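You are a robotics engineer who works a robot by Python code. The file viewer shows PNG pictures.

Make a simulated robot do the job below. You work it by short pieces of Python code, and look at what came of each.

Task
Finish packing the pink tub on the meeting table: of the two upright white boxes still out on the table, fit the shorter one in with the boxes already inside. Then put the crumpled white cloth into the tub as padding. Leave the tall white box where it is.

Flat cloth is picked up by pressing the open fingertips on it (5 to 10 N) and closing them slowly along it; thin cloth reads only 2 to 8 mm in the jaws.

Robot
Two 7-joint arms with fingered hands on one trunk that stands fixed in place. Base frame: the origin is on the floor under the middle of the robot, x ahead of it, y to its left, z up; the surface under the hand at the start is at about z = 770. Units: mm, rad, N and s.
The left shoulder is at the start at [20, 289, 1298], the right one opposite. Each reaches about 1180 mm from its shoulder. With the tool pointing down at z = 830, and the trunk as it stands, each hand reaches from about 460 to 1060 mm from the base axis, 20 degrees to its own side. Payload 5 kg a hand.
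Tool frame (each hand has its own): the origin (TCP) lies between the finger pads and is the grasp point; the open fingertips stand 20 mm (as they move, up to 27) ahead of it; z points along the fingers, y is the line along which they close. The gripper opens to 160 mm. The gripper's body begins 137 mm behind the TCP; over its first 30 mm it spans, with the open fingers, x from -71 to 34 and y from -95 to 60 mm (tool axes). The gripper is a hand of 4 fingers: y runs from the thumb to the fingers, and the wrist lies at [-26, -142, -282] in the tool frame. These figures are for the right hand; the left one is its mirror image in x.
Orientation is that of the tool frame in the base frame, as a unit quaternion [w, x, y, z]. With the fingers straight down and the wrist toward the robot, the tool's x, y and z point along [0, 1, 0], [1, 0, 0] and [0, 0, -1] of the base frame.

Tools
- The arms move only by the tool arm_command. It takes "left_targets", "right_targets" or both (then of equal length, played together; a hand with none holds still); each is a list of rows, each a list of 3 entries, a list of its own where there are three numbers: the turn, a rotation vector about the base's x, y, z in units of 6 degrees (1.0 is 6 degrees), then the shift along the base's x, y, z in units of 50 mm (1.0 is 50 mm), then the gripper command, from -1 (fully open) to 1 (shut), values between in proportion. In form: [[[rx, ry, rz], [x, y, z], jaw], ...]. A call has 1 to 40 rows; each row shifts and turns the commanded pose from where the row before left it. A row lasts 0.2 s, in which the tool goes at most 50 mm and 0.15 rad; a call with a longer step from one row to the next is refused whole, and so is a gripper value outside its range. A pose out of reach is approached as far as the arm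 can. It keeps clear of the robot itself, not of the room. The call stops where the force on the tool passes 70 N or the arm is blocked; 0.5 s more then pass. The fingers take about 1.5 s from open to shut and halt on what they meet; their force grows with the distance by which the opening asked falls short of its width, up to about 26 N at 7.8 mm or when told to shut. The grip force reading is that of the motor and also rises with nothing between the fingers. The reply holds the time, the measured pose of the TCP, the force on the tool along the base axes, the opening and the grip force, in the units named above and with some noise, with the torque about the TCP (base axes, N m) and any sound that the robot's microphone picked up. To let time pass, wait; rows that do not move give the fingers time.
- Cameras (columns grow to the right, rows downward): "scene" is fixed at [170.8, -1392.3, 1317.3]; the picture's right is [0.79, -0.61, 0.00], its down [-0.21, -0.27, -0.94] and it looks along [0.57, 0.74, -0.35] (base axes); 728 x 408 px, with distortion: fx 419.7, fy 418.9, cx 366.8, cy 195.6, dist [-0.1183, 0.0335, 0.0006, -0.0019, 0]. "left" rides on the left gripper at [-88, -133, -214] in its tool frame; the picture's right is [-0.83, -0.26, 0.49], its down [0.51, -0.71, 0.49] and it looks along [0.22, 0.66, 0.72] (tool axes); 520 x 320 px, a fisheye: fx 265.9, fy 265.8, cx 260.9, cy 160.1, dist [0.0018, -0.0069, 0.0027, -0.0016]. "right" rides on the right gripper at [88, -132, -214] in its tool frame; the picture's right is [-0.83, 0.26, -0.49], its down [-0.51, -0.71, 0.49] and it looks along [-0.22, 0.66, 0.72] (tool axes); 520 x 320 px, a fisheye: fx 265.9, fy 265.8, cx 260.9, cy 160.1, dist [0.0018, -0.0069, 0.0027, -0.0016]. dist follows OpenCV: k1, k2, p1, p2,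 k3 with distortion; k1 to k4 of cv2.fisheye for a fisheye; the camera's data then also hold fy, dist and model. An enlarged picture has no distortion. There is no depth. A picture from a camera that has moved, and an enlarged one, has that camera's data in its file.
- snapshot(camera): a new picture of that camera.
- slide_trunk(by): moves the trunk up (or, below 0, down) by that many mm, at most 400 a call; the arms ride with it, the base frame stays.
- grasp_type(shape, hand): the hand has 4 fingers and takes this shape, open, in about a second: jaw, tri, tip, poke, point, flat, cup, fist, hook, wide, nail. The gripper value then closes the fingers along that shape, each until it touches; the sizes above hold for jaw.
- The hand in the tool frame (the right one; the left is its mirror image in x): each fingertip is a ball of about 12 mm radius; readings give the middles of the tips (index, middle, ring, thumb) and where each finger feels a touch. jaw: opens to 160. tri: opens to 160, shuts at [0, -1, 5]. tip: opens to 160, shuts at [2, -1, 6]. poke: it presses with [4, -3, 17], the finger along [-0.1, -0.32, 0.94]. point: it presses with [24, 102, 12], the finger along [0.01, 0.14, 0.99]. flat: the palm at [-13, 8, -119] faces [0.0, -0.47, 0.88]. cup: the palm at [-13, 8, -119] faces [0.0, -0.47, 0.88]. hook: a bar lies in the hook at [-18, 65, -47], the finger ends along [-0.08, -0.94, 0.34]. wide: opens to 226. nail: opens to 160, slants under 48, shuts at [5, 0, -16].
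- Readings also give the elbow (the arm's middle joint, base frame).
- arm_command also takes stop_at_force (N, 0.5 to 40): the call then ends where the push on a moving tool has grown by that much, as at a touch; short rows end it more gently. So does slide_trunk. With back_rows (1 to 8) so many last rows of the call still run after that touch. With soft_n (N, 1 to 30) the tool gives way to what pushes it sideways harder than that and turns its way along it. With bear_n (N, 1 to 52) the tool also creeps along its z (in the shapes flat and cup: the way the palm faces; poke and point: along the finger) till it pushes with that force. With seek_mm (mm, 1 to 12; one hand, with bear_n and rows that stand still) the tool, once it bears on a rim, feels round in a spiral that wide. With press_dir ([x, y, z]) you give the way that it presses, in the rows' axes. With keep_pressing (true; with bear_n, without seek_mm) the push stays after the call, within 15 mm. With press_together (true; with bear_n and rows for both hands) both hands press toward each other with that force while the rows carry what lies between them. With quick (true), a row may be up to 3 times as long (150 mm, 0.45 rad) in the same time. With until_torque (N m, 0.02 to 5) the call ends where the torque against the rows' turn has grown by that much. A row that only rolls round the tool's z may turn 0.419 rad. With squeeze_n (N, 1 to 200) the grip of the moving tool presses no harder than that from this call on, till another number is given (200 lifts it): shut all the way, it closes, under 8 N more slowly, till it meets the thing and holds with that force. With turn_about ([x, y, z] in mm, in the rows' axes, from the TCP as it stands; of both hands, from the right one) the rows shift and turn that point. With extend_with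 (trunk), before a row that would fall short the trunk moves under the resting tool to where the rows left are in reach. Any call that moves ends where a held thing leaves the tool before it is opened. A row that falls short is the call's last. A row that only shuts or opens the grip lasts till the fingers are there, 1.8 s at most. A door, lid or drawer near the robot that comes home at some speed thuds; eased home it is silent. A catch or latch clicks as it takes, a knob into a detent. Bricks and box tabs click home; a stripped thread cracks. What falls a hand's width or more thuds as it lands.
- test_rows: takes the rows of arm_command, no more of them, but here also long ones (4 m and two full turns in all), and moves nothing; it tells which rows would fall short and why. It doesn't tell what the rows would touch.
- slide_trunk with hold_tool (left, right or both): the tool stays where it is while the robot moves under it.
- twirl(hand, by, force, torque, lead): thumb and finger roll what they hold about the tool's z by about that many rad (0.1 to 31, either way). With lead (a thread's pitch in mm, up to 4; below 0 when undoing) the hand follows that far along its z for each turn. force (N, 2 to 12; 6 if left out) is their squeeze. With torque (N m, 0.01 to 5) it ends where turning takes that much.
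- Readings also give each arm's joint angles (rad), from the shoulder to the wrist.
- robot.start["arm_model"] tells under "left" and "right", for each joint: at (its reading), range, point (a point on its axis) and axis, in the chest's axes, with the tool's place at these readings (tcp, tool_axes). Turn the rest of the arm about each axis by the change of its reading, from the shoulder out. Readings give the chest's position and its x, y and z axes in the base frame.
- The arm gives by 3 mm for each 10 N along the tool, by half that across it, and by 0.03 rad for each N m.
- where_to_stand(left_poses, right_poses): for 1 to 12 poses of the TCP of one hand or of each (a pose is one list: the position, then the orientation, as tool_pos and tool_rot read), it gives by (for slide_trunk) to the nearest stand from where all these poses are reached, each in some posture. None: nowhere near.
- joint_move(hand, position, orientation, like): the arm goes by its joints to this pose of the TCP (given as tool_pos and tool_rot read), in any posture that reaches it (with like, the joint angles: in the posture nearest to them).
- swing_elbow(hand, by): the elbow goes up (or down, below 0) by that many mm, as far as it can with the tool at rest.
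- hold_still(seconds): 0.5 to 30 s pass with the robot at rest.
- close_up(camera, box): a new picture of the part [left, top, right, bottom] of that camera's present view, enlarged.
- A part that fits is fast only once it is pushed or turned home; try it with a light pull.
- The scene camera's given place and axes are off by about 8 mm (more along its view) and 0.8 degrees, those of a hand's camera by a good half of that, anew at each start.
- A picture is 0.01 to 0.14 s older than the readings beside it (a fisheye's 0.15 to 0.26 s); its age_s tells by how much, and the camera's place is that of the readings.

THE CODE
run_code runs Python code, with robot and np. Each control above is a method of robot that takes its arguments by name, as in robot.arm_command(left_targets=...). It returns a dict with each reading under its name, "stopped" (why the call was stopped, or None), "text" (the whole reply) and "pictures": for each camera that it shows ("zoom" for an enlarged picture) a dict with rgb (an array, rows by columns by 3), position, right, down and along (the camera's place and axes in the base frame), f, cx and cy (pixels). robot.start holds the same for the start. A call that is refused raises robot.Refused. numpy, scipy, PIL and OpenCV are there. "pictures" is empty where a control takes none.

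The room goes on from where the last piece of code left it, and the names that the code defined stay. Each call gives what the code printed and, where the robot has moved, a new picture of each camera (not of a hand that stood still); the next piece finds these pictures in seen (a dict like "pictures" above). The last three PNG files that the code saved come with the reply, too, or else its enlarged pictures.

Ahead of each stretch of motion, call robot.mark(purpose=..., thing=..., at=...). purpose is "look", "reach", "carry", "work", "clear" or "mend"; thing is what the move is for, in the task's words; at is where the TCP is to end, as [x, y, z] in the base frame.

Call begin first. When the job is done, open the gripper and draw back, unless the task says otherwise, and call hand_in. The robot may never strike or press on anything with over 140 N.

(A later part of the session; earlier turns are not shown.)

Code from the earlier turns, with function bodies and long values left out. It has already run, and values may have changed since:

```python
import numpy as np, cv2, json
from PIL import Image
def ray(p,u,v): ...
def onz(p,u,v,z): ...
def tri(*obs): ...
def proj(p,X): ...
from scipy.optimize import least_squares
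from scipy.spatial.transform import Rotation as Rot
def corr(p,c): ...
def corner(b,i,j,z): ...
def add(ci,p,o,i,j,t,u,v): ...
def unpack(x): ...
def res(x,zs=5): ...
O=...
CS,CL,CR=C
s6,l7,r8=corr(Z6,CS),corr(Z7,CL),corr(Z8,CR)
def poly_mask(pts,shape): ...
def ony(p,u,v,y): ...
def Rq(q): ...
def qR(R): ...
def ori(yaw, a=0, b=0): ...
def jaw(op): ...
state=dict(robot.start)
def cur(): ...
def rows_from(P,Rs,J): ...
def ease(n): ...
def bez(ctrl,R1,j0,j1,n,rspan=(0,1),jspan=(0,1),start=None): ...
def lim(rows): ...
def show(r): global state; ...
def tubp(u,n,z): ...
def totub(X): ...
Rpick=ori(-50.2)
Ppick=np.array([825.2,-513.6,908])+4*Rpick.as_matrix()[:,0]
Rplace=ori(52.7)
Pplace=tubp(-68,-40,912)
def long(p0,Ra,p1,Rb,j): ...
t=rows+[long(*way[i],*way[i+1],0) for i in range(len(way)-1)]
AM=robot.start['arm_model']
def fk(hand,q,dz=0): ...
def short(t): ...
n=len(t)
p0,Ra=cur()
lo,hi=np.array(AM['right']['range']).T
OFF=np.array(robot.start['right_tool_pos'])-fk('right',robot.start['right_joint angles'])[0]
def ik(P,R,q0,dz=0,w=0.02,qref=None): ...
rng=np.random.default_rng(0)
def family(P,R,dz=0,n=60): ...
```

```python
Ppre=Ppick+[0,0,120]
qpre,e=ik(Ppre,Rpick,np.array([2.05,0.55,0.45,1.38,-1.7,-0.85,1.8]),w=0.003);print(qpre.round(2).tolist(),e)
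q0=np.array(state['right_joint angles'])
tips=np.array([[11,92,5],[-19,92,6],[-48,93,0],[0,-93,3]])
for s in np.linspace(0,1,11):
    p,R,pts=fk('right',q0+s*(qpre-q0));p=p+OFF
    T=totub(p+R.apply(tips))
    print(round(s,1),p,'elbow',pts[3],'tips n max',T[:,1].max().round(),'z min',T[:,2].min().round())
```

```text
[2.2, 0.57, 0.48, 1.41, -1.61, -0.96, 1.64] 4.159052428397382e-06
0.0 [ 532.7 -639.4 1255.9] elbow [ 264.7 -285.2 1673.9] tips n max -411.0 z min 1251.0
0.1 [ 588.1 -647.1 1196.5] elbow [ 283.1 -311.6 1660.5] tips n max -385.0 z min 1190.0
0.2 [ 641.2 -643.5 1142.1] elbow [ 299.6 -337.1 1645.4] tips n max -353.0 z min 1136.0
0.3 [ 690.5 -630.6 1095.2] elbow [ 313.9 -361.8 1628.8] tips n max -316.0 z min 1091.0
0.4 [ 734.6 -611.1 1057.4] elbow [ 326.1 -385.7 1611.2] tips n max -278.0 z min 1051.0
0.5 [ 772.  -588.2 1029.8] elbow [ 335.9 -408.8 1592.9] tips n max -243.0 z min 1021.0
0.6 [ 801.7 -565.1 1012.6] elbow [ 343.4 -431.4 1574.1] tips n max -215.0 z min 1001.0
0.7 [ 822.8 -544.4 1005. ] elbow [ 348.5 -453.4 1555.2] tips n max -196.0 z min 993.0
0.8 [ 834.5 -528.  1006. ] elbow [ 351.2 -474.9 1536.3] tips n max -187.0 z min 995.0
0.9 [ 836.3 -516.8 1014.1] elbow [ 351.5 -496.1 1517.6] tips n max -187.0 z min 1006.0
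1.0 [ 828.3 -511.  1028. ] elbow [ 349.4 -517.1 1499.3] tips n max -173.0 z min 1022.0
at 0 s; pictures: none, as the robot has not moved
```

```python
robot.mark(purpose='reach',thing='the shorter white box',at=Ppick.tolist())
r=robot.joint_move(hand='right',position=Ppre.tolist(),orientation=qR(Rpick),like=qpre.tolist())
show(r)
```

```text
stopped None
  time_s 5.2
  right_tool_pos [828.8, -510.8, 1028.8]
  right_tool_rot [-0.001, 0.94, 0.34, 0.0]
  right_wrist_force [-0.2, 0.3, 0.3]
  right_moment [0.0, -0.06, 0.0]
  right_grip_width 159.6
  right_grasp_force 0.1
  right_shape jaw
  right_fingertips [[10.6, 91.1, 4.8], [-18.2, 92.3, 5.4], [-48.4, 93.0, -0.1], [-0.7, -92.8, 2.8]]
  right_joint angles [2.225, 0.527, 0.401, 1.417, -1.559, -0.909, 1.653]
  right_elbow [353.3, -503.6, 1511.0]
  chest position [10.0, -4.3, 1298.2]
at 5 s; pictures: scene, right
```

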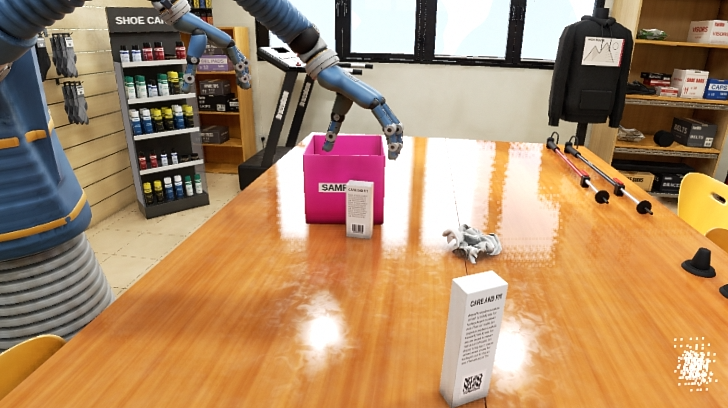

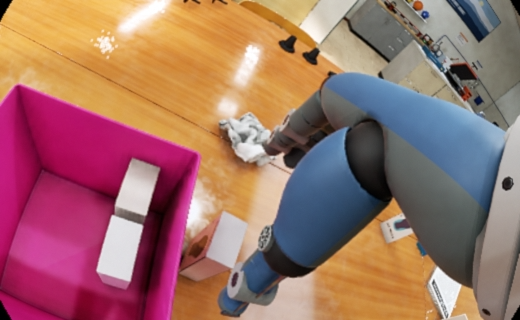

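```python
R1=seen['right']
za=robot.close_up(camera='right',box=[170,195,270,295])['pictures']['zoom']
zb=robot.close_up(camera='right',box=[70,140,220,300])['pictures']['zoom']
zc=robot.close_up(camera='scene',box=[290,60,430,245])['pictures']['zoom']
def cam_tool(c,Rt0,Rt1):
    # carry a correction of a hand camera from one tool pose to another
    D=Rt1*Rt0.inv();return np.r_[D.apply(c[:3]),D.apply(c[3:])]
Rt0=Rq(robot.start['right_tool_rot']);Rt1=cur()[1]
c1=cam_tool(CR,Rt0,Rt1)
for nm,p in(('za',za),('zb',zb)):
    for o in(['box'] if nm=='za' else ['in1','in2','tub']):
        print(nm,o,proj(corr(p,c1),np.array([corner(O[o],i,j,O[o][5]) for i,j in[(-1,-1),(1,-1),(1,1),(-1,1)]])).round().tolist())
```

```text
za box [[336.0, 352.0], [409.0, 131.0], [302.0, 74.0], [211.0, 293.0]]
zb in1 [[259.0, 396.0], [320.0, 230.0], [228.0, 209.0], [147.0, 381.0]]
zb in2 [[330.0, 206.0], [373.0, 85.0], [295.0, 61.0], [238.0, 184.0]]
zb tub [[311.0, 741.0], [480.0, 51.0], [-224.0, -200.0], [-1906.0, 872.0]]
at 5 s; pictures: 039_zoom.png, 040_zoom.png, 041_zoom.png
```

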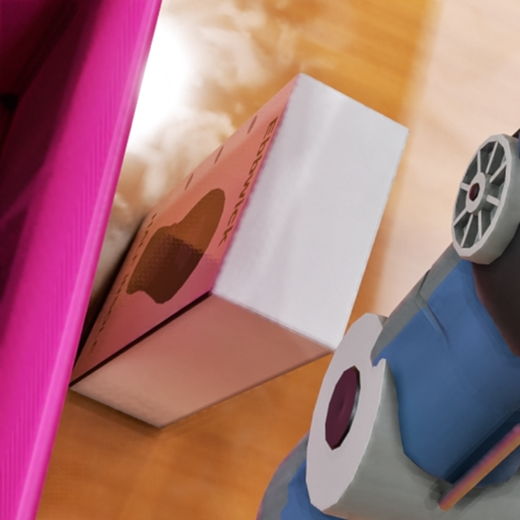

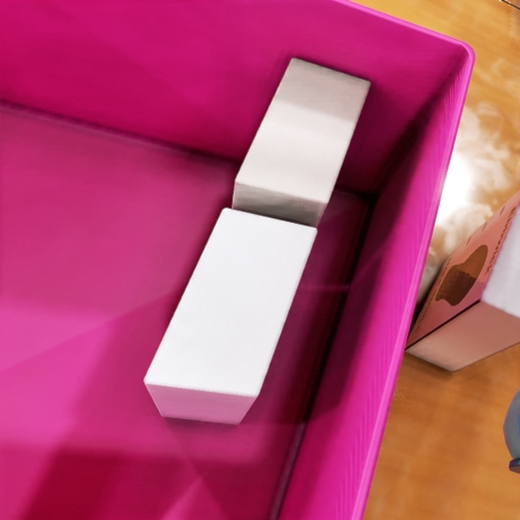

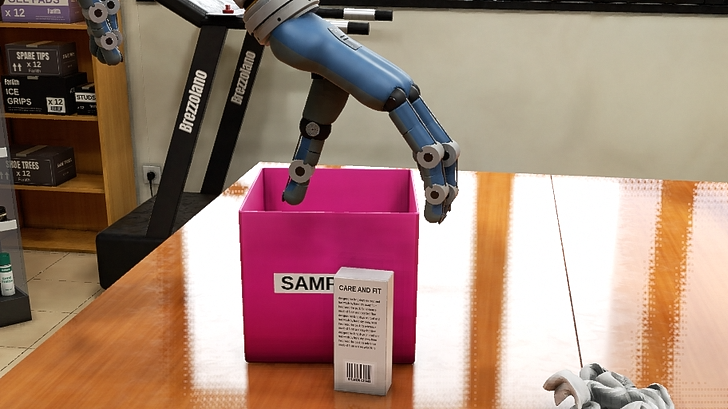

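```python
p,R=cur();T=p+R.apply(np.array(state['right_fingertips']))
print(proj(corr(zc,CS),T).round())
zl=robot.close_up(camera='left',box=[380,0,520,140])['pictures']['zoom']
print(proj(corr(zl,CL),T).round(), proj(corr(zl,CL),np.array([corner(O['box'],i,j,928) for i,j in[(-1,-1),(1,-1),(1,1),(-1,1)]])).round())
rows=rows_from(*bez([Ppick],Rpick,-1,jaw(98),7,jspan=(0,.8)))
print(lim(rows),robot.test_rows(right_targets=rows)['text'])
```

```text
[[440. 202.]
 [437. 209.]
 [434. 211.]
 [293. 193.]]
[[202. 354.]
 [223. 349.]
 [249. 341.]
 [182. 427.]] [[201. 446.]
 [210. 419.]
 [185. 421.]
 [175. 446.]]
(np.float64(27.454860565293743), np.float64(0.00046971027597077024)) every row is in reach
right fingertips at the last pose, as now bent (base frame): [[895.0, -574.0, 902.0], [872.0, -594.0, 901.0], [850.0, -613.0, 907.0], [768.0, -440.0, 904.0]]
at 5 s; pictures: scene, 042_zoom.png
```

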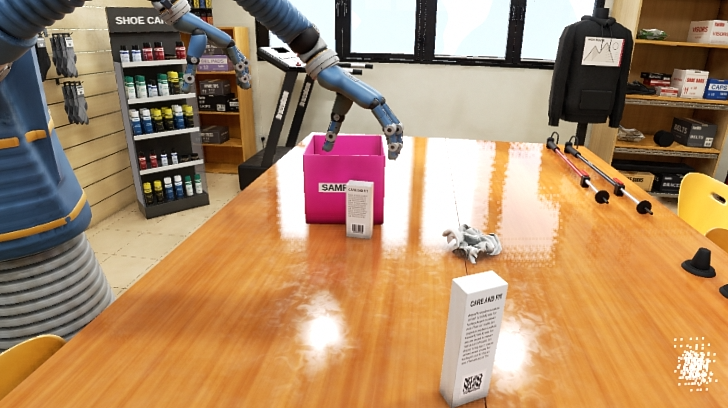

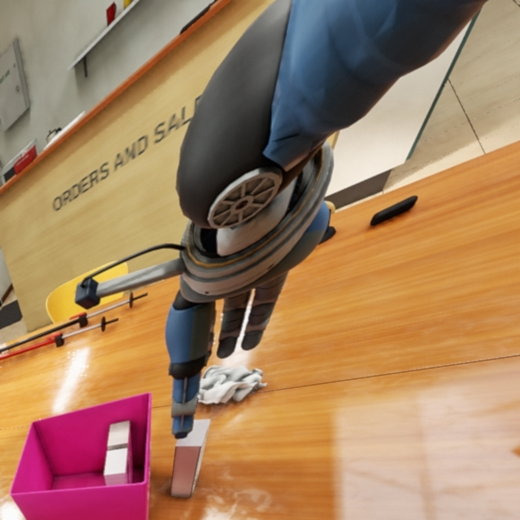

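```python
r=robot.arm_command(right_targets=rows);show(r)
zc=robot.close_up(camera='scene',box=[300,110,420,245])['pictures']['zoom']
za=robot.close_up(camera='right',box=[170,130,330,290])['pictures']['zoom']
zl=robot.close_up(camera='left',box=[405,45,485,135])['pictures']['zoom']
```

```text
stopped None
  time_s 7.0
  right_tool_pos [827.1, -510.8, 907.1]
  right_tool_rot [-0.001, 0.94, 0.34, 0.0]
  right_wrist_force [-0.6, -0.4, -0.2]
  right_moment [0.01, 0.0, 0.0]
  right_grip_width 97.7
  right_grasp_force 0.1
  right_shape jaw
  right_fingertips [[9.9, 61.3, 5.6], [-18.8, 60.9, 5.9], [-47.7, 61.9, -0.7], [0.5, -61.9, 5.2]]
  right_joint angles [2.051, 0.49, 0.363, 1.393, -1.681, -0.791, 1.831]
  right_elbow [390.8, -489.2, 1457.1]
  right joints allow a turn about the tool's z of [1.047, -0.698]
  chest position [10.4, -4.3, 1298.4]
at 7 s; pictures: scene, right, 046_zoom.png, 047_zoom.png, 048_zoom.png
```

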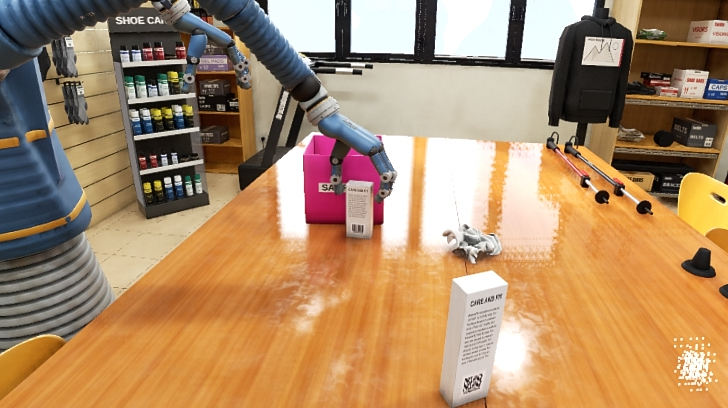

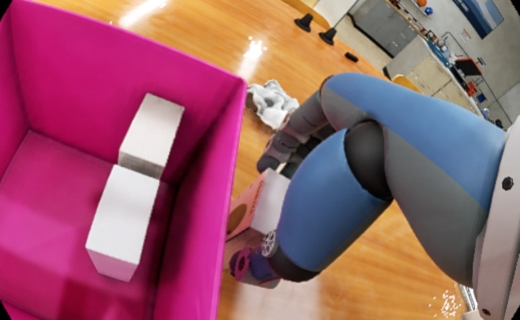

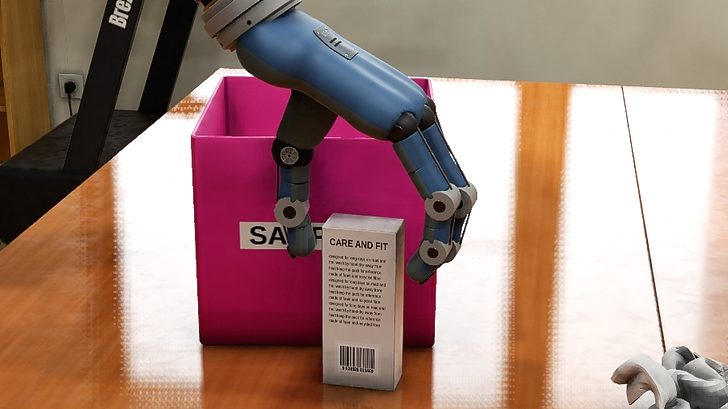

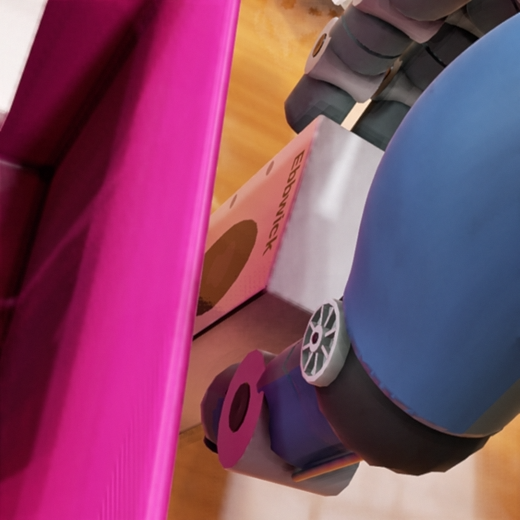

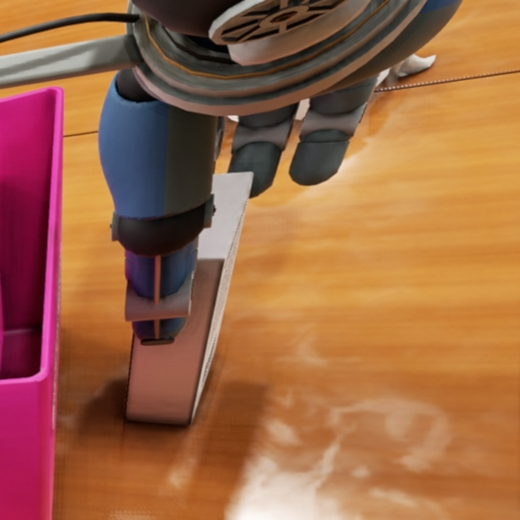

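```python
JB=jaw(56)
r=robot.arm_command(right_targets=[[[0,0,0],[0,0,0],JB]],squeeze_n=14);show(r);print(r['text'])
zl=robot.close_up(camera='left',box=[405,45,485,135])['pictures']['zoom']
zc=robot.close_up(camera='scene',box=[300,110,420,245])['pictures']['zoom']
```

```text
stopped None
  time_s 8.5
  right_tool_pos [826.6, -510.9, 907.2]
  right_tool_rot [-0.001, 0.94, 0.34, 0.0]
  right_wrist_force [0.6, -0.3, 0.0]
  right_mean force [-0.04, -0.14, 0.08]
  right_moment [0.03, -0.02, -0.04]
  right_grip_width 63.9
  right_grasp_force 14.4
  right_shape jaw
  right_fingertips [[10.2, 42.1, 5.4], [-18.7, 42.5, 6.2], [-47.7, 36.6, 0.2], [0.2, -47.3, 4.0]]
  right_touch [[9.6, 33.0, 6.5], [-18.9, 33.2, 5.8], None, [-0.8, -35.5, 3.7]]
  right_joint angles [2.051, 0.49, 0.363, 1.393, -1.682, -0.789, 1.833]
  right_elbow [390.8, -489.2, 1457.1]
  right joints allow a turn about the tool's z of [1.047, -0.698]
  chest position [10.4, -4.4, 1298.4]
time_s: 8.5
left_tool_pos: [594.4, -81.2, 1169.3]
left_tool_rot: [-0.002, 0.707, 0.707, 0.001]
left_wrist_force: [0.3, -0.6, 0.6]
left_mean force: [0.05, 0.2, -0.03]
left_moment: [-0.01, 0.0, -0.02]
left_grip_width: 159.7
left_grasp_force: 0.1
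left_shape: jaw
left_fingertips: [[-10.9, 91.9, 4.8], [18.7, 92.2, 6.3], [47.9, 93.2, -0.4], [0.0, -93.4, 2.6]]
left_joint angles: [2.443, 0.103, 1.042, 1.878, 1.646, 1.026, -1.447]
left_elbow: [322.1, 304.2, 1629.6]
right_tool_pos: [826.6, -510.9, 907.2]
right_tool_rot: [-0.001, 0.94, 0.34, 0.0]
right_wrist_force: [0.6, -0.3, 0.0]
right_mean force: [-0.04, -0.14, 0.08]
right_moment: [0.03, -0.02, -0.04]
right_grip_width: 63.9
right_grasp_force: 14.4
right_shape: jaw
right_fingertips: [[10.2, 42.1, 5.4], [-18.7, 42.5, 6.2], [-47.7, 36.6, 0.2], [0.2, -47.3, 4.0]]
right_touch: [[9.6, 33.0, 6.5], [-18.9, 33.2, 5.8], -, [-0.8, -35.5, 3.7]]
right_joint angles: [2.051, 0.49, 0.363, 1.393, -1.682, -0.789, 1.833]
right_elbow: [390.8, -489.2, 1457.1]
right joints allow a turn about the tool's z of: [1.047, -0.698]
trunk travel left (down, up): [-300.0, 390.0]
chest position: [10.4, -4.4, 1298.4]
chest axes: [[1.0, 0.0, -0.0081], [0.0, 1.0, 0.0029], [0.0081, -0.0029, 1.0]]
at 9 s; pictures: scene, right, 051_zoom.png, 052_zoom.png
```

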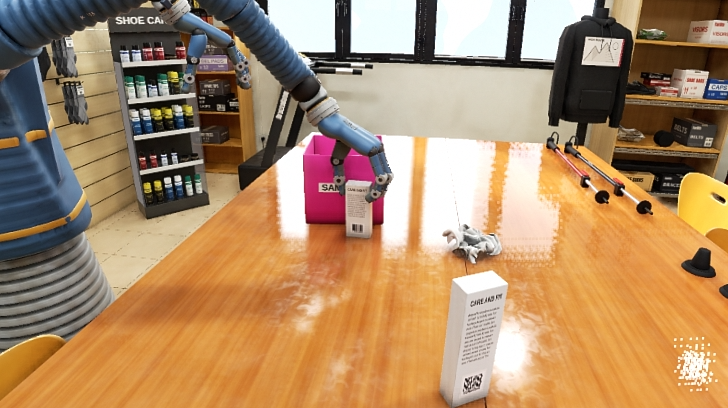

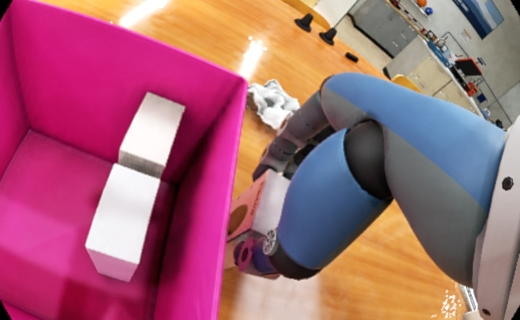

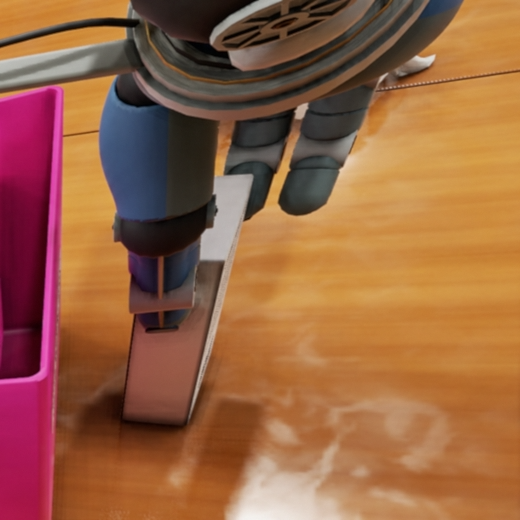

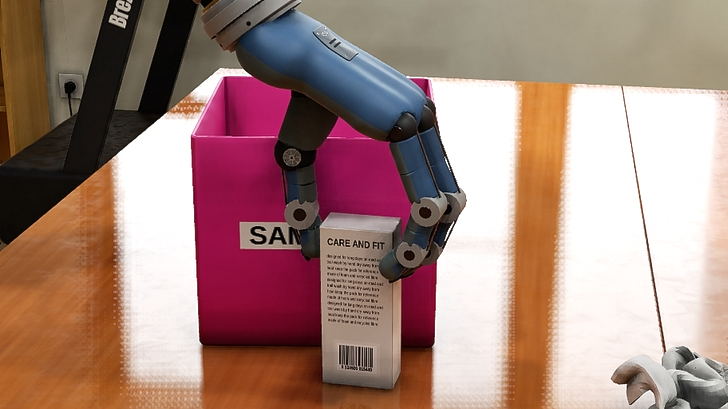

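```python
Pplace=tubp(-66,-37,911);Phov=tubp(-66,-37,1125)
p,R=cur()
P,Rs,J=bez([p+[0,0,230],p+[0,0,330],Phov+[0,0,100],Phov],Rplace,JB,JB,22,rspan=(.2,.97))
rows=rows_from(P,Rs,J);print(lim(rows))
bc=np.array([[-3.5+i*19.5,-1+j*35,138] for i in(-1,1) for j in(-1,1)])
for k in range(len(P)):
    T=totub(P[k]+Rs[k].apply(bc));print(k,P[k],'u',T[:,0].min().round(),T[:,0].max().round(),'n',T[:,1].min().round(),T[:,1].max().round(),'z',T[:,2].min().round())
print(robot.test_rows(right_targets=rows+[long(Phov,Rplace,Pplace,Rplace,JB)])['text'])
```

```text
(np.float64(24.009304217491483), np.float64(0.12026124197297847))
0 [ 826.6 -510.9  907.2] u 7.0 84.0 n -225.0 -171.0 z 769.0
1 [ 826.6 -510.9  912.8] u 7.0 84.0 n -225.0 -171.0 z 775.0
2 [ 826.6 -510.9  926.4] u 7.0 84.0 n -225.0 -171.0 z 788.0
3 [ 826.6 -510.8  948. ] u 7.0 84.0 n -225.0 -171.0 z 810.0
4 [ 826.6 -510.6  972. ] u 6.0 83.0 n -225.0 -171.0 z 834.0
5 [ 826.6 -510.   996. ] u 6.0 83.0 n -224.0 -171.0 z 858.0
6 [ 826.7 -509.  1020. ] u 7.0 82.0 n -221.0 -173.0 z 882.0
7 [ 826.7 -507.3 1044. ] u 9.0 79.0 n -215.0 -176.0 z 906.0
8 [ 826.8 -504.7 1067.8] u 6.0 80.0 n -217.0 -170.0 z 930.0
9 [ 826.9 -500.6 1091.5] u 2.0 79.0 n -217.0 -163.0 z 953.0
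10 [ 827.1 -494.7 1114.7] u -2.0 77.0 n -216.0 -155.0 z 977.0
11 [ 827.3 -486.2 1137.2] u -7.0 73.0 n -212.0 -145.0 z 999.0
12 [ 827.7 -474.1 1157.9] u -13.0 67.0 n -204.0 -133.0 z 1020.0
13 [ 828.2 -458.  1175.6] u -22.0 57.0 n -193.0 -118.0 z 1038.0
14 [ 828.8 -437.8 1188.4] u -32.0 44.0 n -178.0 -100.0 z 1050.0
15 [ 829.4 -414.9 1195.3] u -43.0 30.0 n -160.0 -80.0 z 1057.0
16 [ 830.2 -391.  1195.9] u -54.0 14.0 n -140.0 -60.0 z 1058.0
17 [ 830.8 -367.6 1190.6] u -64.0 -2.0 n -120.0 -41.0 z 1053.0
18 [ 831.5 -346.3 1179.7] u -73.0 -18.0 n -102.0 -24.0 z 1042.0
19 [ 832.  -329.1 1163.1] u -79.0 -31.0 n -86.0 -11.0 z 1025.0
20 [ 832.3 -319.4 1143.9] u -81.0 -40.0 n -76.0 -5.0 z 1006.0
21 [ 832.4 -316.8 1130.6] u -82.0 -43.0 n -73.0 -3.0 z 993.0
22 [ 832.4 -316.6 1125. ] u -82.0 -43.0 n -73.0 -3.0 z 987.0
every row is in reach
right fingertips at the last pose, as now bent (base frame): [[851.0, -277.0, 905.0], [875.0, -294.0, 905.0], [894.0, -316.0, 911.0], [805.0, -354.0, 907.0]]
at 9 s; pictures: scene
```

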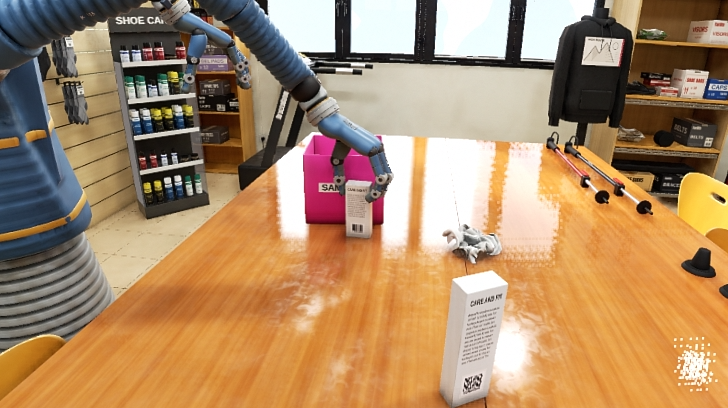

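```python
robot.mark(purpose='carry',thing='the shorter white box',at=Pplace.tolist())
r=robot.arm_command(right_targets=rows);show(r)
zl=robot.close_up(camera='left',box=[330,10,470,170])['pictures']['zoom']
zc=robot.close_up(camera='scene',box=[270,50,420,235])['pictures']['zoom']
p,R=cur();print(totub(p))
print(proj(corr(zl,CL),p+R.apply(bc)).round(),proj(corr(zc,CS),p+R.apply(bc)).round())
```

```text
stopped None
  time_s 13.4
  right_tool_pos [832.4, -317.4, 1125.4]
  right_tool_rot [0.001, 0.317, 0.948, 0.001]
  right_wrist_force [-0.1, 0.3, -2.0]
  right_moment [-0.02, 0.0, 0.0]
  right_grip_width 62.7
  right_grasp_force 13.8
  right_shape jaw
  right_fingertips [[10.5, 41.7, 5.8], [-18.7, 42.5, 6.2], [-47.7, 36.6, 0.2], [0.2, -47.3, 4.0]]
  right_touch [[10.0, 33.6, 6.6], [-18.9, 33.0, 6.0], None, [0.4, -36.3, 4.1]]
  right_joint angles [1.957, 0.712, 1.131, 1.143, -0.846, -0.993, -0.691]
  right_elbow [358.0, -560.8, 1418.7]
  right joints allow a turn about the tool's z of [2.793, -0.524]
  chest position [10.4, -4.2, 1298.1]
[ -65.5  -37.6 1125.4]
[[149. 297.]
 [ 65. 310.]
 [145. 332.]
 [ 58. 342.]] [[334. 224.]
 [337. 212.]
 [305. 224.]
 [310. 212.]]
at 13 s; pictures: scene, right, 057_zoom.png, 058_zoom.png
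```

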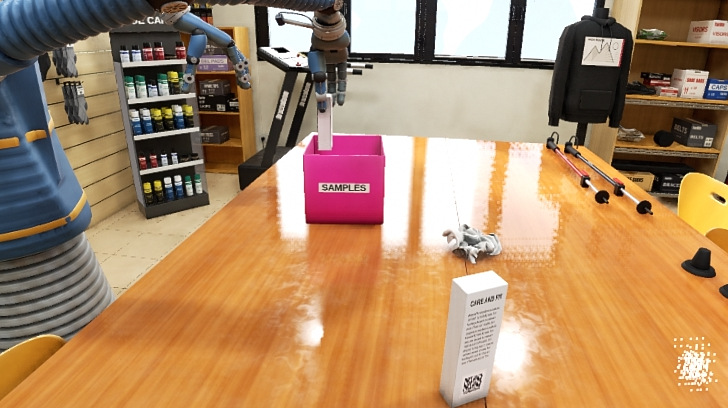

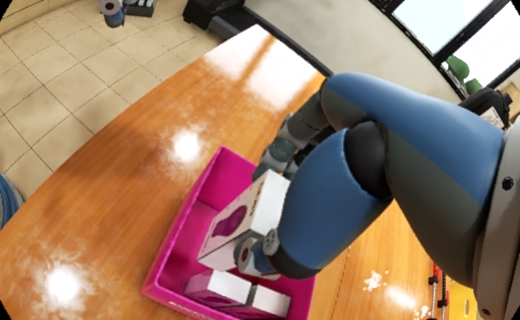

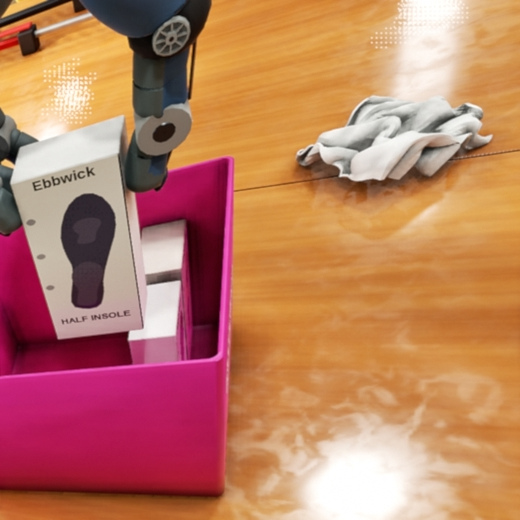

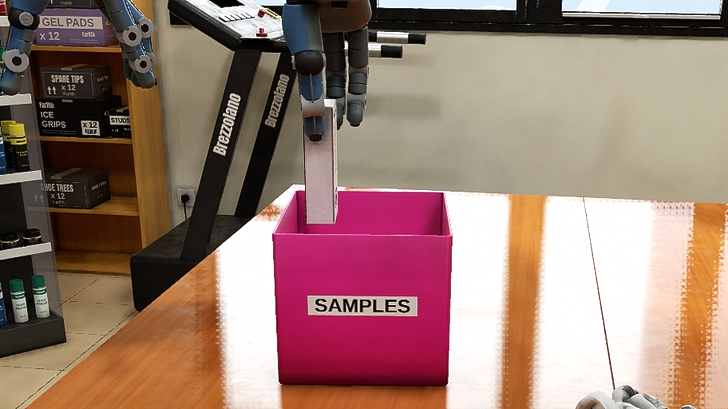

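```python
rows=rows_from(*bez([tubp(-66,-37,922)],Rplace,JB,JB,11))
r=robot.arm_command(right_targets=rows);show(r)
f=np.array(r['right_wrist_force'])
if r['stopped'] is None and np.linalg.norm(f-[0,0,-2])<2.5:
    r=robot.arm_command(right_targets=[[[0,0,0],[0,0,-2.5/50],JB]]*7,stop_at_force=2.5);show(r)
zl=robot.close_up(camera='left',box=[310,20,450,170])['pictures']['zoom']
zc=robot.close_up(camera='scene',box=[270,80,420,235])['pictures']['zoom']
```

```text
stopped None
  time_s 16.0
  right_tool_pos [834.1, -316.7, 922.7]
  right_tool_rot [-0.003, 0.322, 0.947, 0.001]
  right_wrist_force [0.1, -0.6, -0.6]
  right_moment [0.0, 0.03, -0.03]
  right_grip_width 62.7
  right_grasp_force 14.1
  right_shape jaw
  right_fingertips [[10.5, 41.7, 5.8], [-18.7, 42.5, 6.2], [-47.7, 36.6, 0.2], [0.6, -46.2, 4.4]]
  right_touch [[10.7, 32.3, 6.2], [-19.1, 32.7, 6.8], None, [1.7, -36.1, 4.7]]
  right_joint angles [1.709, 0.714, 1.098, 1.159, -0.846, -0.744, -0.798]
  right_elbow [377.6, -558.7, 1326.2]
  right joints allow a turn about the tool's z of [0.524, -0.524]
  chest position [11.3, -2.7, 1292.6]
stopped stopped in row 6 (right hand): the force on the tool changed by as much as was asked; the commanded pose now lies on the row's line, as far along as the tool got
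  time_s 17.8
  right_tool_pos [833.6, -314.1, 910.7]
  right_tool_rot [-0.002, 0.322, 0.947, 0.0]
  right_wrist_force [-0.6, 0.8, 0.4]
  right_moment [-0.06, 0.0, -0.01]
  right_grip_width 62.7
  right_grasp_force 14.2
  right_shape jaw
  right_fingertips [[10.5, 41.7, 5.8], [-18.7, 42.5, 6.2], [-47.7, 36.6, 0.2], [0.6, -46.2, 4.4]]
  right_touch [[11.2, 32.4, 7.0], [-19.1, 32.4, 6.2], None, [0.8, -35.6, 3.3]]
  right_joint angles [1.695, 0.709, 1.093, 1.155, -0.843, -0.728, -0.805]
  right_elbow [376.9, -558.8, 1319.1]
  right joints allow a turn about the tool's z of [0.524, -0.524]
  chest position [11.0, -2.6, 1292.6]
at 18 s; pictures: scene, right, 062_zoom.png, 063_zoom.png
```

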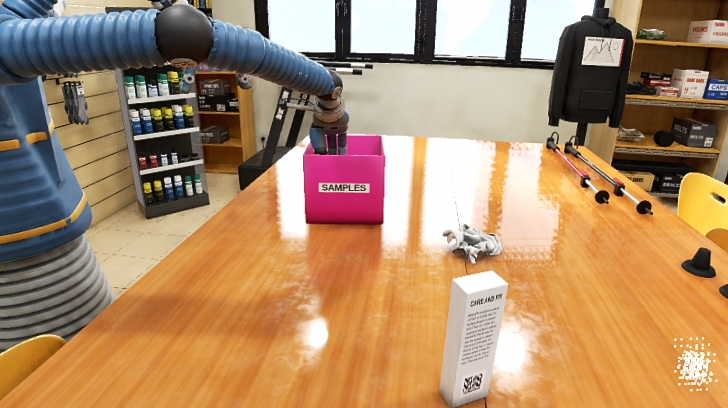

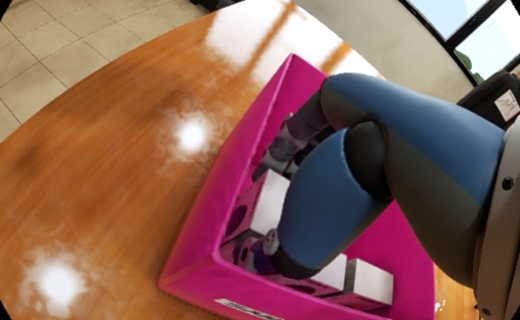

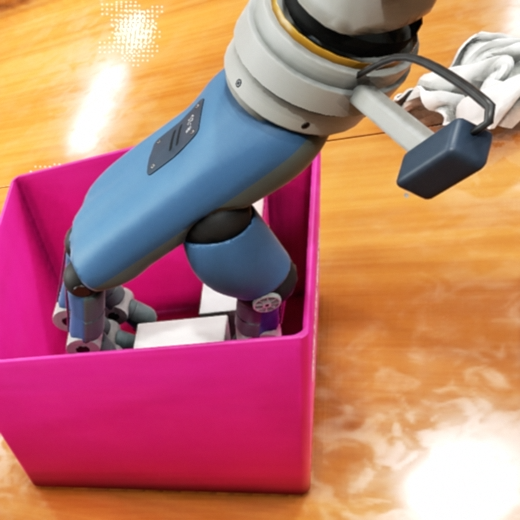

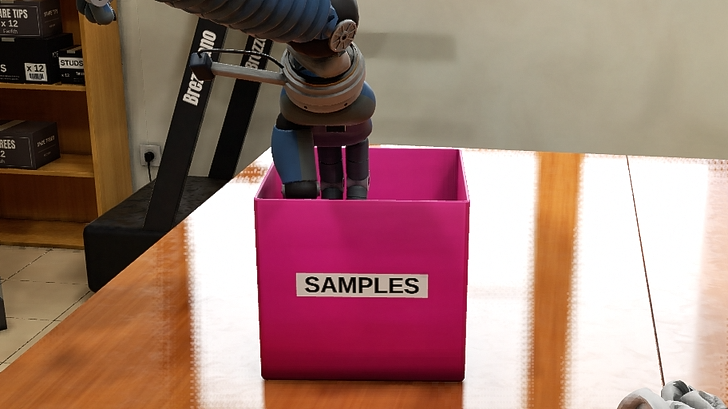

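```python
p,R=cur();Pup=p+[0,0,135]
robot.mark(purpose='clear',thing='the shorter white box',at=Pup.tolist())
JO=jaw(90)
rows=[[[0,0,0],[0,0,0],JO]]+rows_from(*bez([Pup],R,JO,JO,7))
r=robot.arm_command(right_targets=rows);show(r)
zl=robot.close_up(camera='left',box=[310,20,450,170])['pictures']['zoom']
za=robot.close_up(camera='right',box=[130,130,330,320])['pictures']['zoom']
```

```text
stopped None
  time_s 20.9
  right_tool_pos [832.1, -317.2, 1046.6]
  right_tool_rot [-0.002, 0.322, 0.947, 0.0]
  right_wrist_force [-0.4, 0.4, 0.6]
  right_moment [-0.05, -0.02, 0.0]
  right_grip_width 89.1
  right_grasp_force 0.1
  right_shape jaw
  right_fingertips [[10.8, 57.4, 6.7], [-19.2, 57.0, 6.1], [-47.8, 57.7, 0.0], [0.1, -59.5, 3.6]]
  right_joint angles [1.888, 0.724, 1.084, 1.183, -0.838, -0.88, -0.716]
  right_elbow [362.9, -562.5, 1389.9]
  right joints allow a turn about the tool's z of [2.967, -0.698]
  chest position [11.0, -2.5, 1292.5]
at 21 s; pictures: scene, right, 066_zoom.png, 067_zoom.png
```

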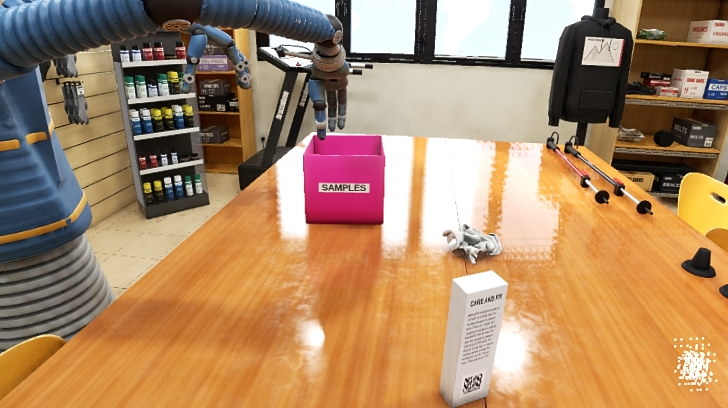

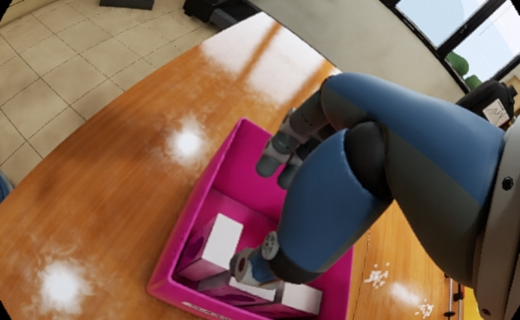

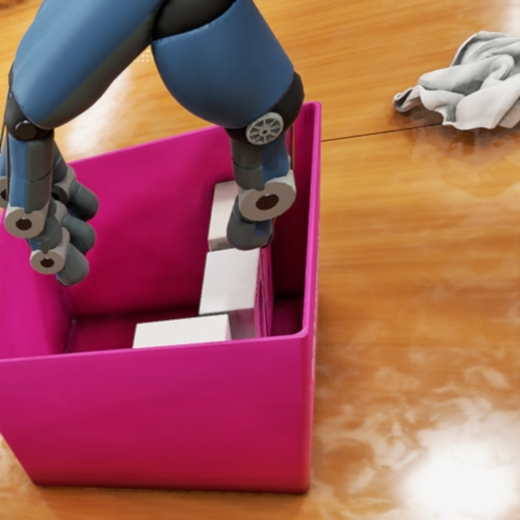

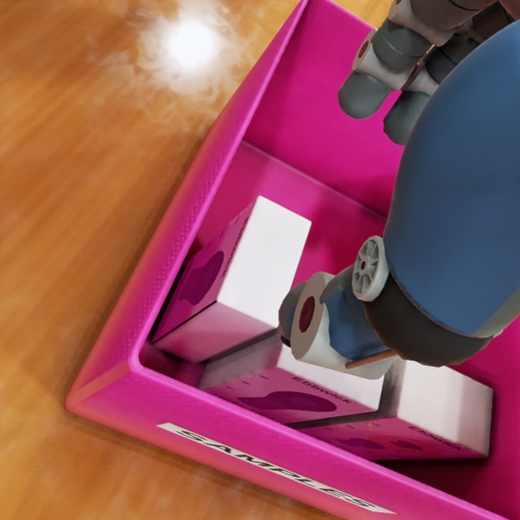

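```python
sh=np.array(state['chest position'])+[11.6,-285.3,1.8]
def bestyaw(P,a,b):
    ys=np.arange(-95,-40,1.);d=[np.linalg.norm((np.array(P)+ori(y,a,b).apply([-26,-142,-282]))[:2]-sh[:2]) for y in ys]
    k=int(np.argmin(d));return ys[k],d[k]
for a,b in[(.56,.17),(.6,.17),(.62,.18)]: print(a,b,bestyaw([1020,-761,800],a,b))
Rc=ori(-71,.59,.17);Pc=np.array([1020,-761,798.]);DZ=245
Ph=Pc+[-8,4,80+DZ]
p,R=cur()
P,Rs,J=bez([p+[10,-30,80],Ph+[-90,120,20],Ph],Rc,JO,-1,22,rspan=(.03,.97),jspan=(.3,.8))
rows=rows_from(P,Rs,J);print(lim(rows))
print(min((P[k]+Rs[k].apply(tips))[:,2].min() for k in range(len(P))))
print(robot.test_rows(right_targets=rows+[long(Ph,Rc,Pc+[0,0,DZ],Rc,-1)])['text'])
q=np.array(state['right_joint angles'])
for k in range(2,len(P),4):
    q,e=ik(P[k],Rs[k],q,-5,w=.01);print(k,q.round(2).tolist(),round(e,4))
```

```text
0.56 0.17 (np.float64(-71.0), np.float64(850.4290877664139))
0.6 0.17 (np.float64(-73.0), np.float64(843.749737437875))
0.62 0.18 (np.float64(-74.0), np.float64(839.0093410211251))
(np.float64(25.70748614572992), np.float64(0.1184157246622854))
1040.4096745917277
every row is in reach
right fingertips at the last pose, as now bent (base frame): [[1052.0, -808.0, 1053.0], [1030.0, -819.0, 1037.0], [1005.0, -831.0, 1024.0], [1005.0, -705.0, 1029.0]]
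2 [1.9, 0.73, 1.09, 1.16, -0.83, -0.91, -0.71] 0.0
6 [2.02, 0.88, 0.97, 1.26, -0.9, -0.67, -0.33] 0.0002
10 [2.19, 0.91, 0.67, 1.3, -1.01, -0.39, 0.17] 0.0003
14 [2.32, 0.65, 0.11, 1.26, -0.71, -0.06, 0.59] 0.0004
18 [2.16, 0.39, -0.24, 1.06, -0.34, -0.03, 1.0] 0.0002
22 [1.96, 0.35, -0.35, 0.73, -0.23, -0.23, 1.26] 0.0002
at 21 s; pictures: scene
```

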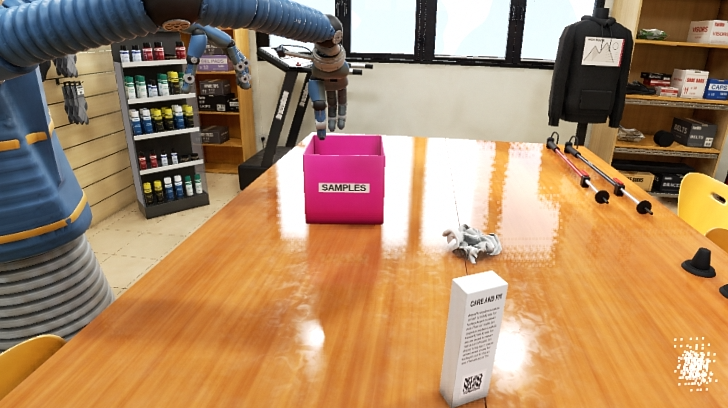

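```python
robot.mark(purpose='reach',thing='the crumpled white cloth',at=Pc.tolist())
r=robot.arm_command(right_targets=rows);show(r)
Ra_hi=cur()[1];RH=r['pictures'].get('right')
if r['stopped'] is None and np.linalg.norm(cur()[0]-Ph)<12:
    zh=robot.close_up(camera='right',box=[130,120,330,320])['pictures']['zoom']
    r=robot.slide_trunk(by=-DZ);show(r)
    za=robot.close_up(camera='right',box=[130,110,340,320])['pictures']['zoom']
    zc=robot.close_up(camera='scene',box=[410,160,540,275])['pictures']['zoom']
```

```text
stopped None
  time_s 26.6
  right_tool_pos [1012.4, -756.0, 1122.8]
  right_tool_rot [0.029, 0.929, 0.183, 0.321]
  right_wrist_force [-0.5, -0.3, -0.9]
  right_moment [-0.02, 0.0, 0.01]
  right_grip_width 151.7
  right_grasp_force 0.1
  right_shape jaw
  right_fingertips [[9.6, 84.9, 7.7], [-20.0, 92.0, 5.5], [-47.7, 92.6, 1.1], [0.3, -93.0, 3.5]]
  right_joint angles [1.99, 0.412, -0.18, 0.738, -0.688, -0.258, 1.545]
  right_elbow [406.5, -473.9, 1428.0]
  right joints allow a turn about the tool's z of [0.349, -0.524]
  chest position [10.5, -4.5, 1291.9]
stopped None
  time_s 30.8
  right_tool_pos [1012.9, -755.6, 878.0]
  right_tool_rot [0.03, 0.928, 0.184, 0.321]
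  right_wrist_force [0.6, 0.5, 0.3]
  right_moment [0.02, -0.05, -0.01]
  right_grip_width 151.7
  right_grasp_force 0.0
  right_shape jaw
  right_fingertips [[9.6, 84.9, 7.7], [-20.0, 92.0, 5.5], [-47.7, 92.6, 1.1], [0.3, -93.0, 3.5]]
  right_joint angles [1.977, 0.41, -0.185, 0.723, -0.66, -0.262, 1.522]
  right_elbow [409.5, -471.2, 1180.6]
  chest position [8.3, -3.2, 1049.3]
at 32 s; pictures: scene, right, left, 072_zoom.png, 074_zoom.png, 075_zoom.png
```

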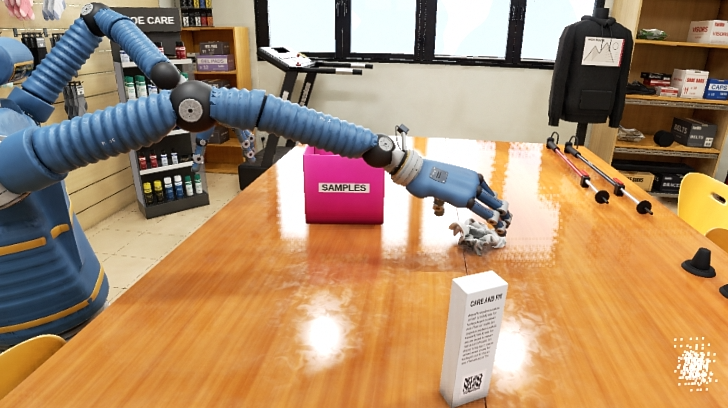

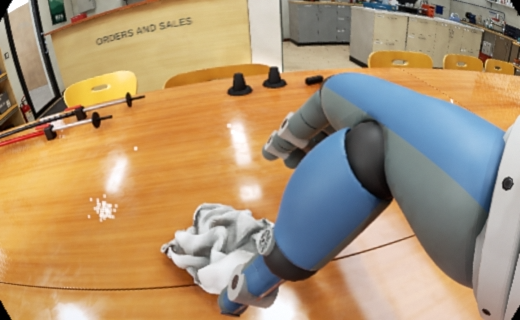

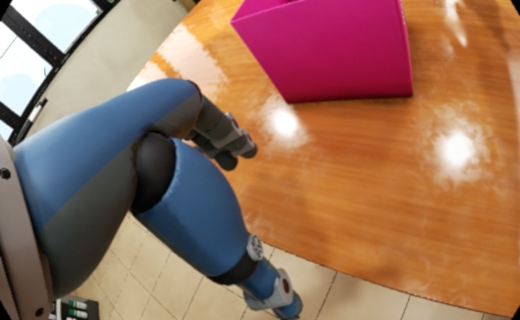

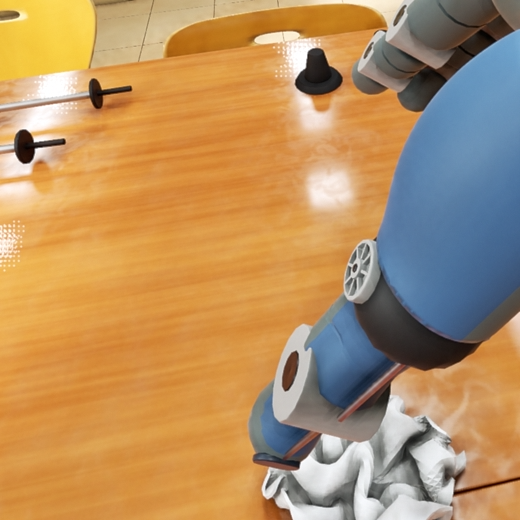

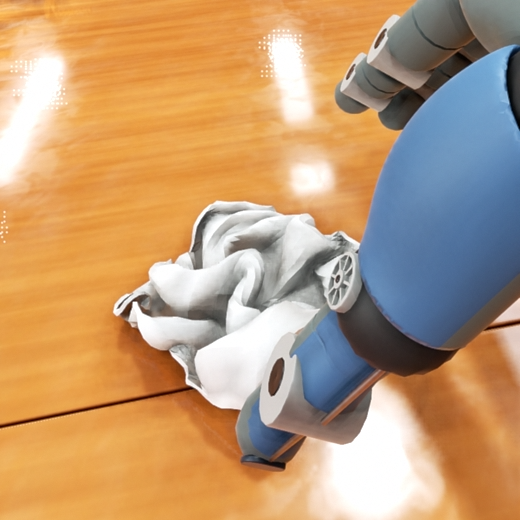

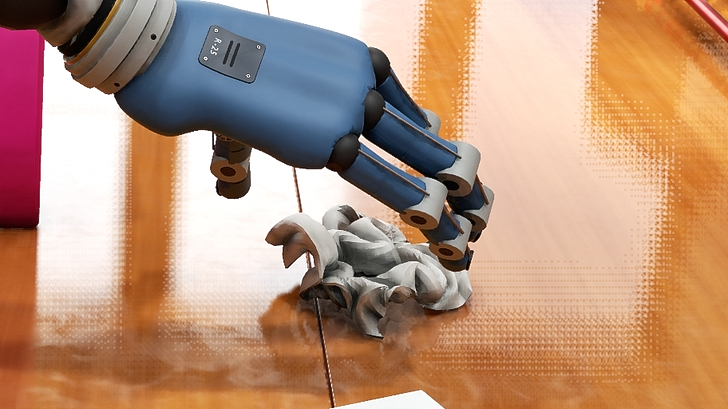

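```python
from PIL import ImageDraw
c2=cam_tool(CR,Rt0,cur()[1]);ra=corr(za,c2);rh=corr(zh,c2)
print('far tip',proj(ra,[1084.7,-704,790.5]),'flap1',proj(ra,[964.3,-702.3,803.4]),'back',proj(ra,[1081.4,-788.5,808.6]))
print('left edge pts',tri((ra,172,349),(r8,133,212),(l7,126,343)))
print(tri((ra,132,303),(r8,183,125),(l7,95,293)))
print('knob',tri((ra,248,256),(r8,238,222),(l7,208,258)))
def overlay(p,Pc,Rc,tp):
    im=Image.fromarray(p['rgb']).convert('RGB');d=ImageDraw.Draw(im)
    for t_,col in zip(tp,['red','green','blue','orange']):
        X=Pc+Rc.apply(t_);u,v=proj(p,X)[0];rad=12*p['f']/((X-p['position'])@p['along'])
        d.ellipse([u-rad,v-rad,u+rad,v+rad],outline=col,width=2)
        u2,v2=proj(p,Pc+Rc.apply([t_[0],0,t_[2]]))[0];d.line([u,v,u2,v2],fill=col)
        u3,v3=proj(p,[X[0],X[1],769.5])[0];d.line([u,v,u3,v3],fill='black')
    return im
tp=np.array(state['right_fingertips'])
print(Pc+Rc.apply(tp))
ims=[overlay(p,Pc,Rc,tp) for p in(ra,r8,l7,s6)]
W=Image.new('RGB',(1248,1040),'white');W.paste(ims[0],(0,0));W.paste(ims[1],(520,0));W.paste(ims[2],(0,520));W.paste(ims[3],(520,520));W.save('ov.png')
```

```text
far tip [[193.6 328.4]] flap1 [[363.8 445.1]] back [[284.7 218.2]]
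left edge pts (array([1050.2, -702.6,  772.9]), [42.1, 24.0, 21.8])
(array([1065.6, -693.9,  821.6]), [33.5, 19.8, 14.7])
knob (array([1035.8, -747.9,  817.2]), [33.9, 21.2, 19.5])
[[1058.9 -836.2  812. ]
 [1038.4 -853.5  797.5]
 [1015.8 -864.2  784.7]
 [ 992.5 -674.   779.6]]
at 32 s; pictures: ov.png
```

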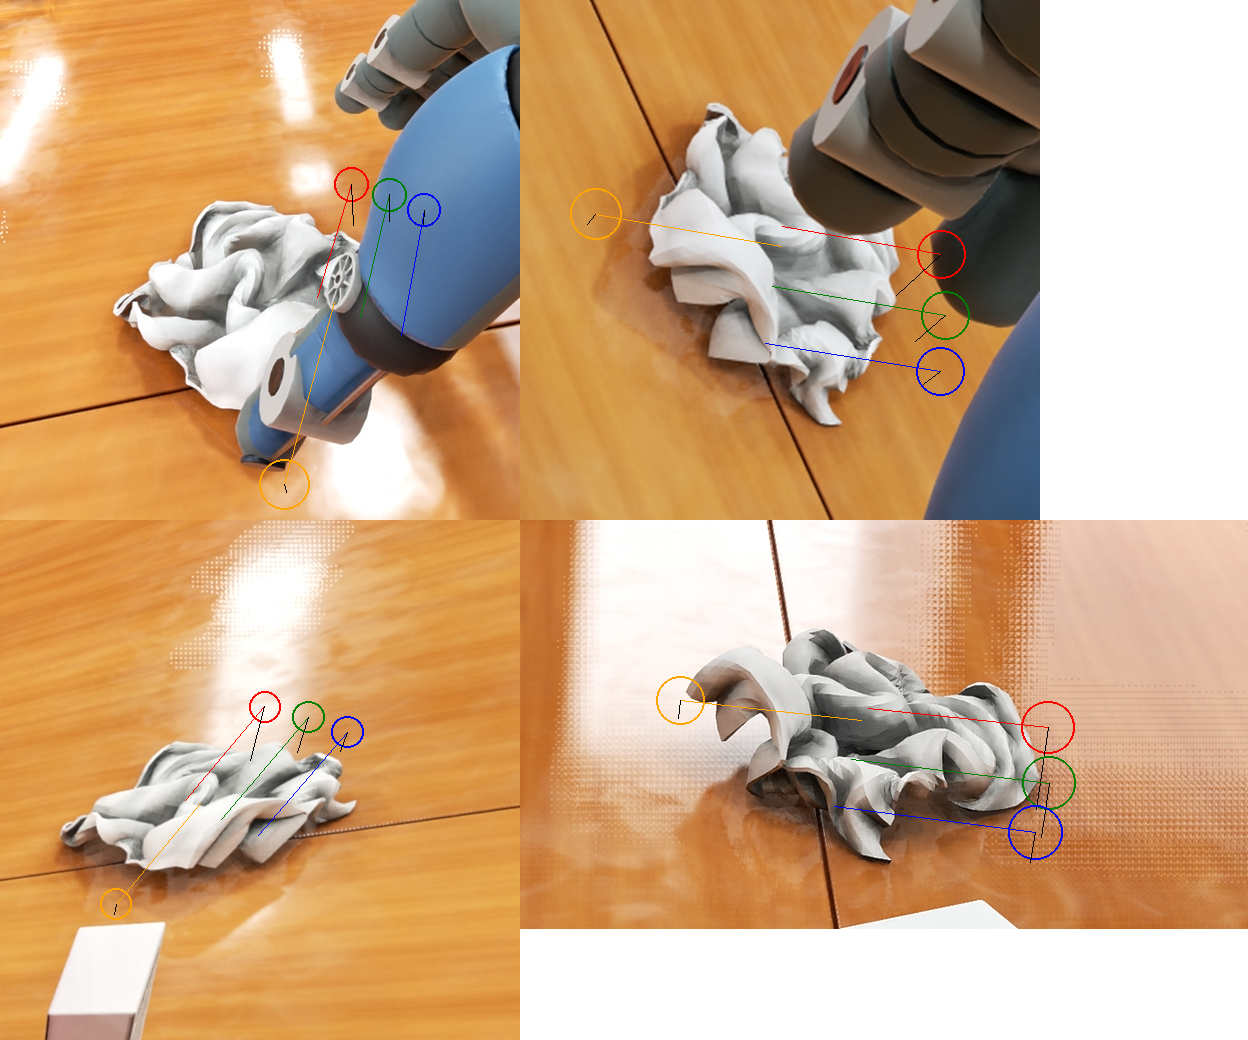

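```python
p,R=cur()
print({a:b for a,b in za.items() if a!='rgb'});print({a:b for a,b in seen['right'].items() if a!='rgb'})
print('cam in tool',R.inv().apply(za['position']-p),R.inv().apply(za['along']).round(3).tolist())
print('tips',proj(ra,p+R.apply(tp)))
print('scene tips',proj(corr(zc,CS),p+R.apply(tp)))
print('seam',onz(r8,72,0,769.5),onz(r8,312,519,769.5),onz(l7,0,360,769.5),onz(l7,519,287,769.5),onz(s6,248,0,769.5),onz(s6,316,405,769.5))
print('seam now',onz(ra,0,426,769.5),onz(ra,190,388,769.5),onz(ra,515,323,769.5))
print('seam high',onz(rh,458,493,769.5),onz(rh,519,477,769.5))
print('raw far tip',proj(corr(seen['right'],c2),[1084.7,-704,790.5]))
zc2=robot.close_up(camera='scene',box=[430,205,520,275])['pictures']['zoom']
zb=robot.close_up(camera='right',box=[150,180,300,320])['pictures']['zoom']
```

```text
{'position': array([ 902.7, -615.2, 1075.6]), 'right': array([-0.8, -0.6, -0.1]), 'down': array([-0.3,  0.5, -0.8]), 'along': array([ 0.5, -0.6, -0.6]), 'f': 532.6, 'cx': 332.3, 'cy': 112.0, 'age_s': 0.18}
{'position': array([ 902.6, -615.1, 1075.7]), 'right': array([-0.8, -0.6, -0.1]), 'down': array([-0.3,  0.5, -0.8]), 'along': array([ 0.5, -0.6, -0.6]), 'f': 265.9, 'cx': 260.9, 'cy': 160.1, 'fy': 265.8, 'dist': array([ 0., -0.,  0., -0.]), 'model': 'fisheye', 'age_s': 0.189}
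cam in tool [  86.4 -131.8 -214.6] [-0.218, 0.654, 0.724]
tips [[351.   96.8]
 [395.2 111.4]
 [435.3 129.7]
 [266.1 427.8]]
scene tips [[463.9 187.2]
 [464.8 220. ]
 [456.2 249.2]
 [234.8 179.1]]
seam [1124.6 -627.5  769.5] [ 914.5 -837.4  769.5] [1095.8 -657.7  769.5] [ 889.1 -859.3  769.5] [1228.6 -524.8  769.5] [ 905.  -846.3  769.5]
seam now [1146.  -609.2  769.5] [1071.9 -683.2  769.5] [ 931.8 -822.7  769.5]
seam high [ 958.2 -793.6  769.5] [ 920.9 -832.6  769.5]
raw far tip [[196.4 260.7]]
at 34 s; pictures: 077_zoom.png, 078_zoom.png
```

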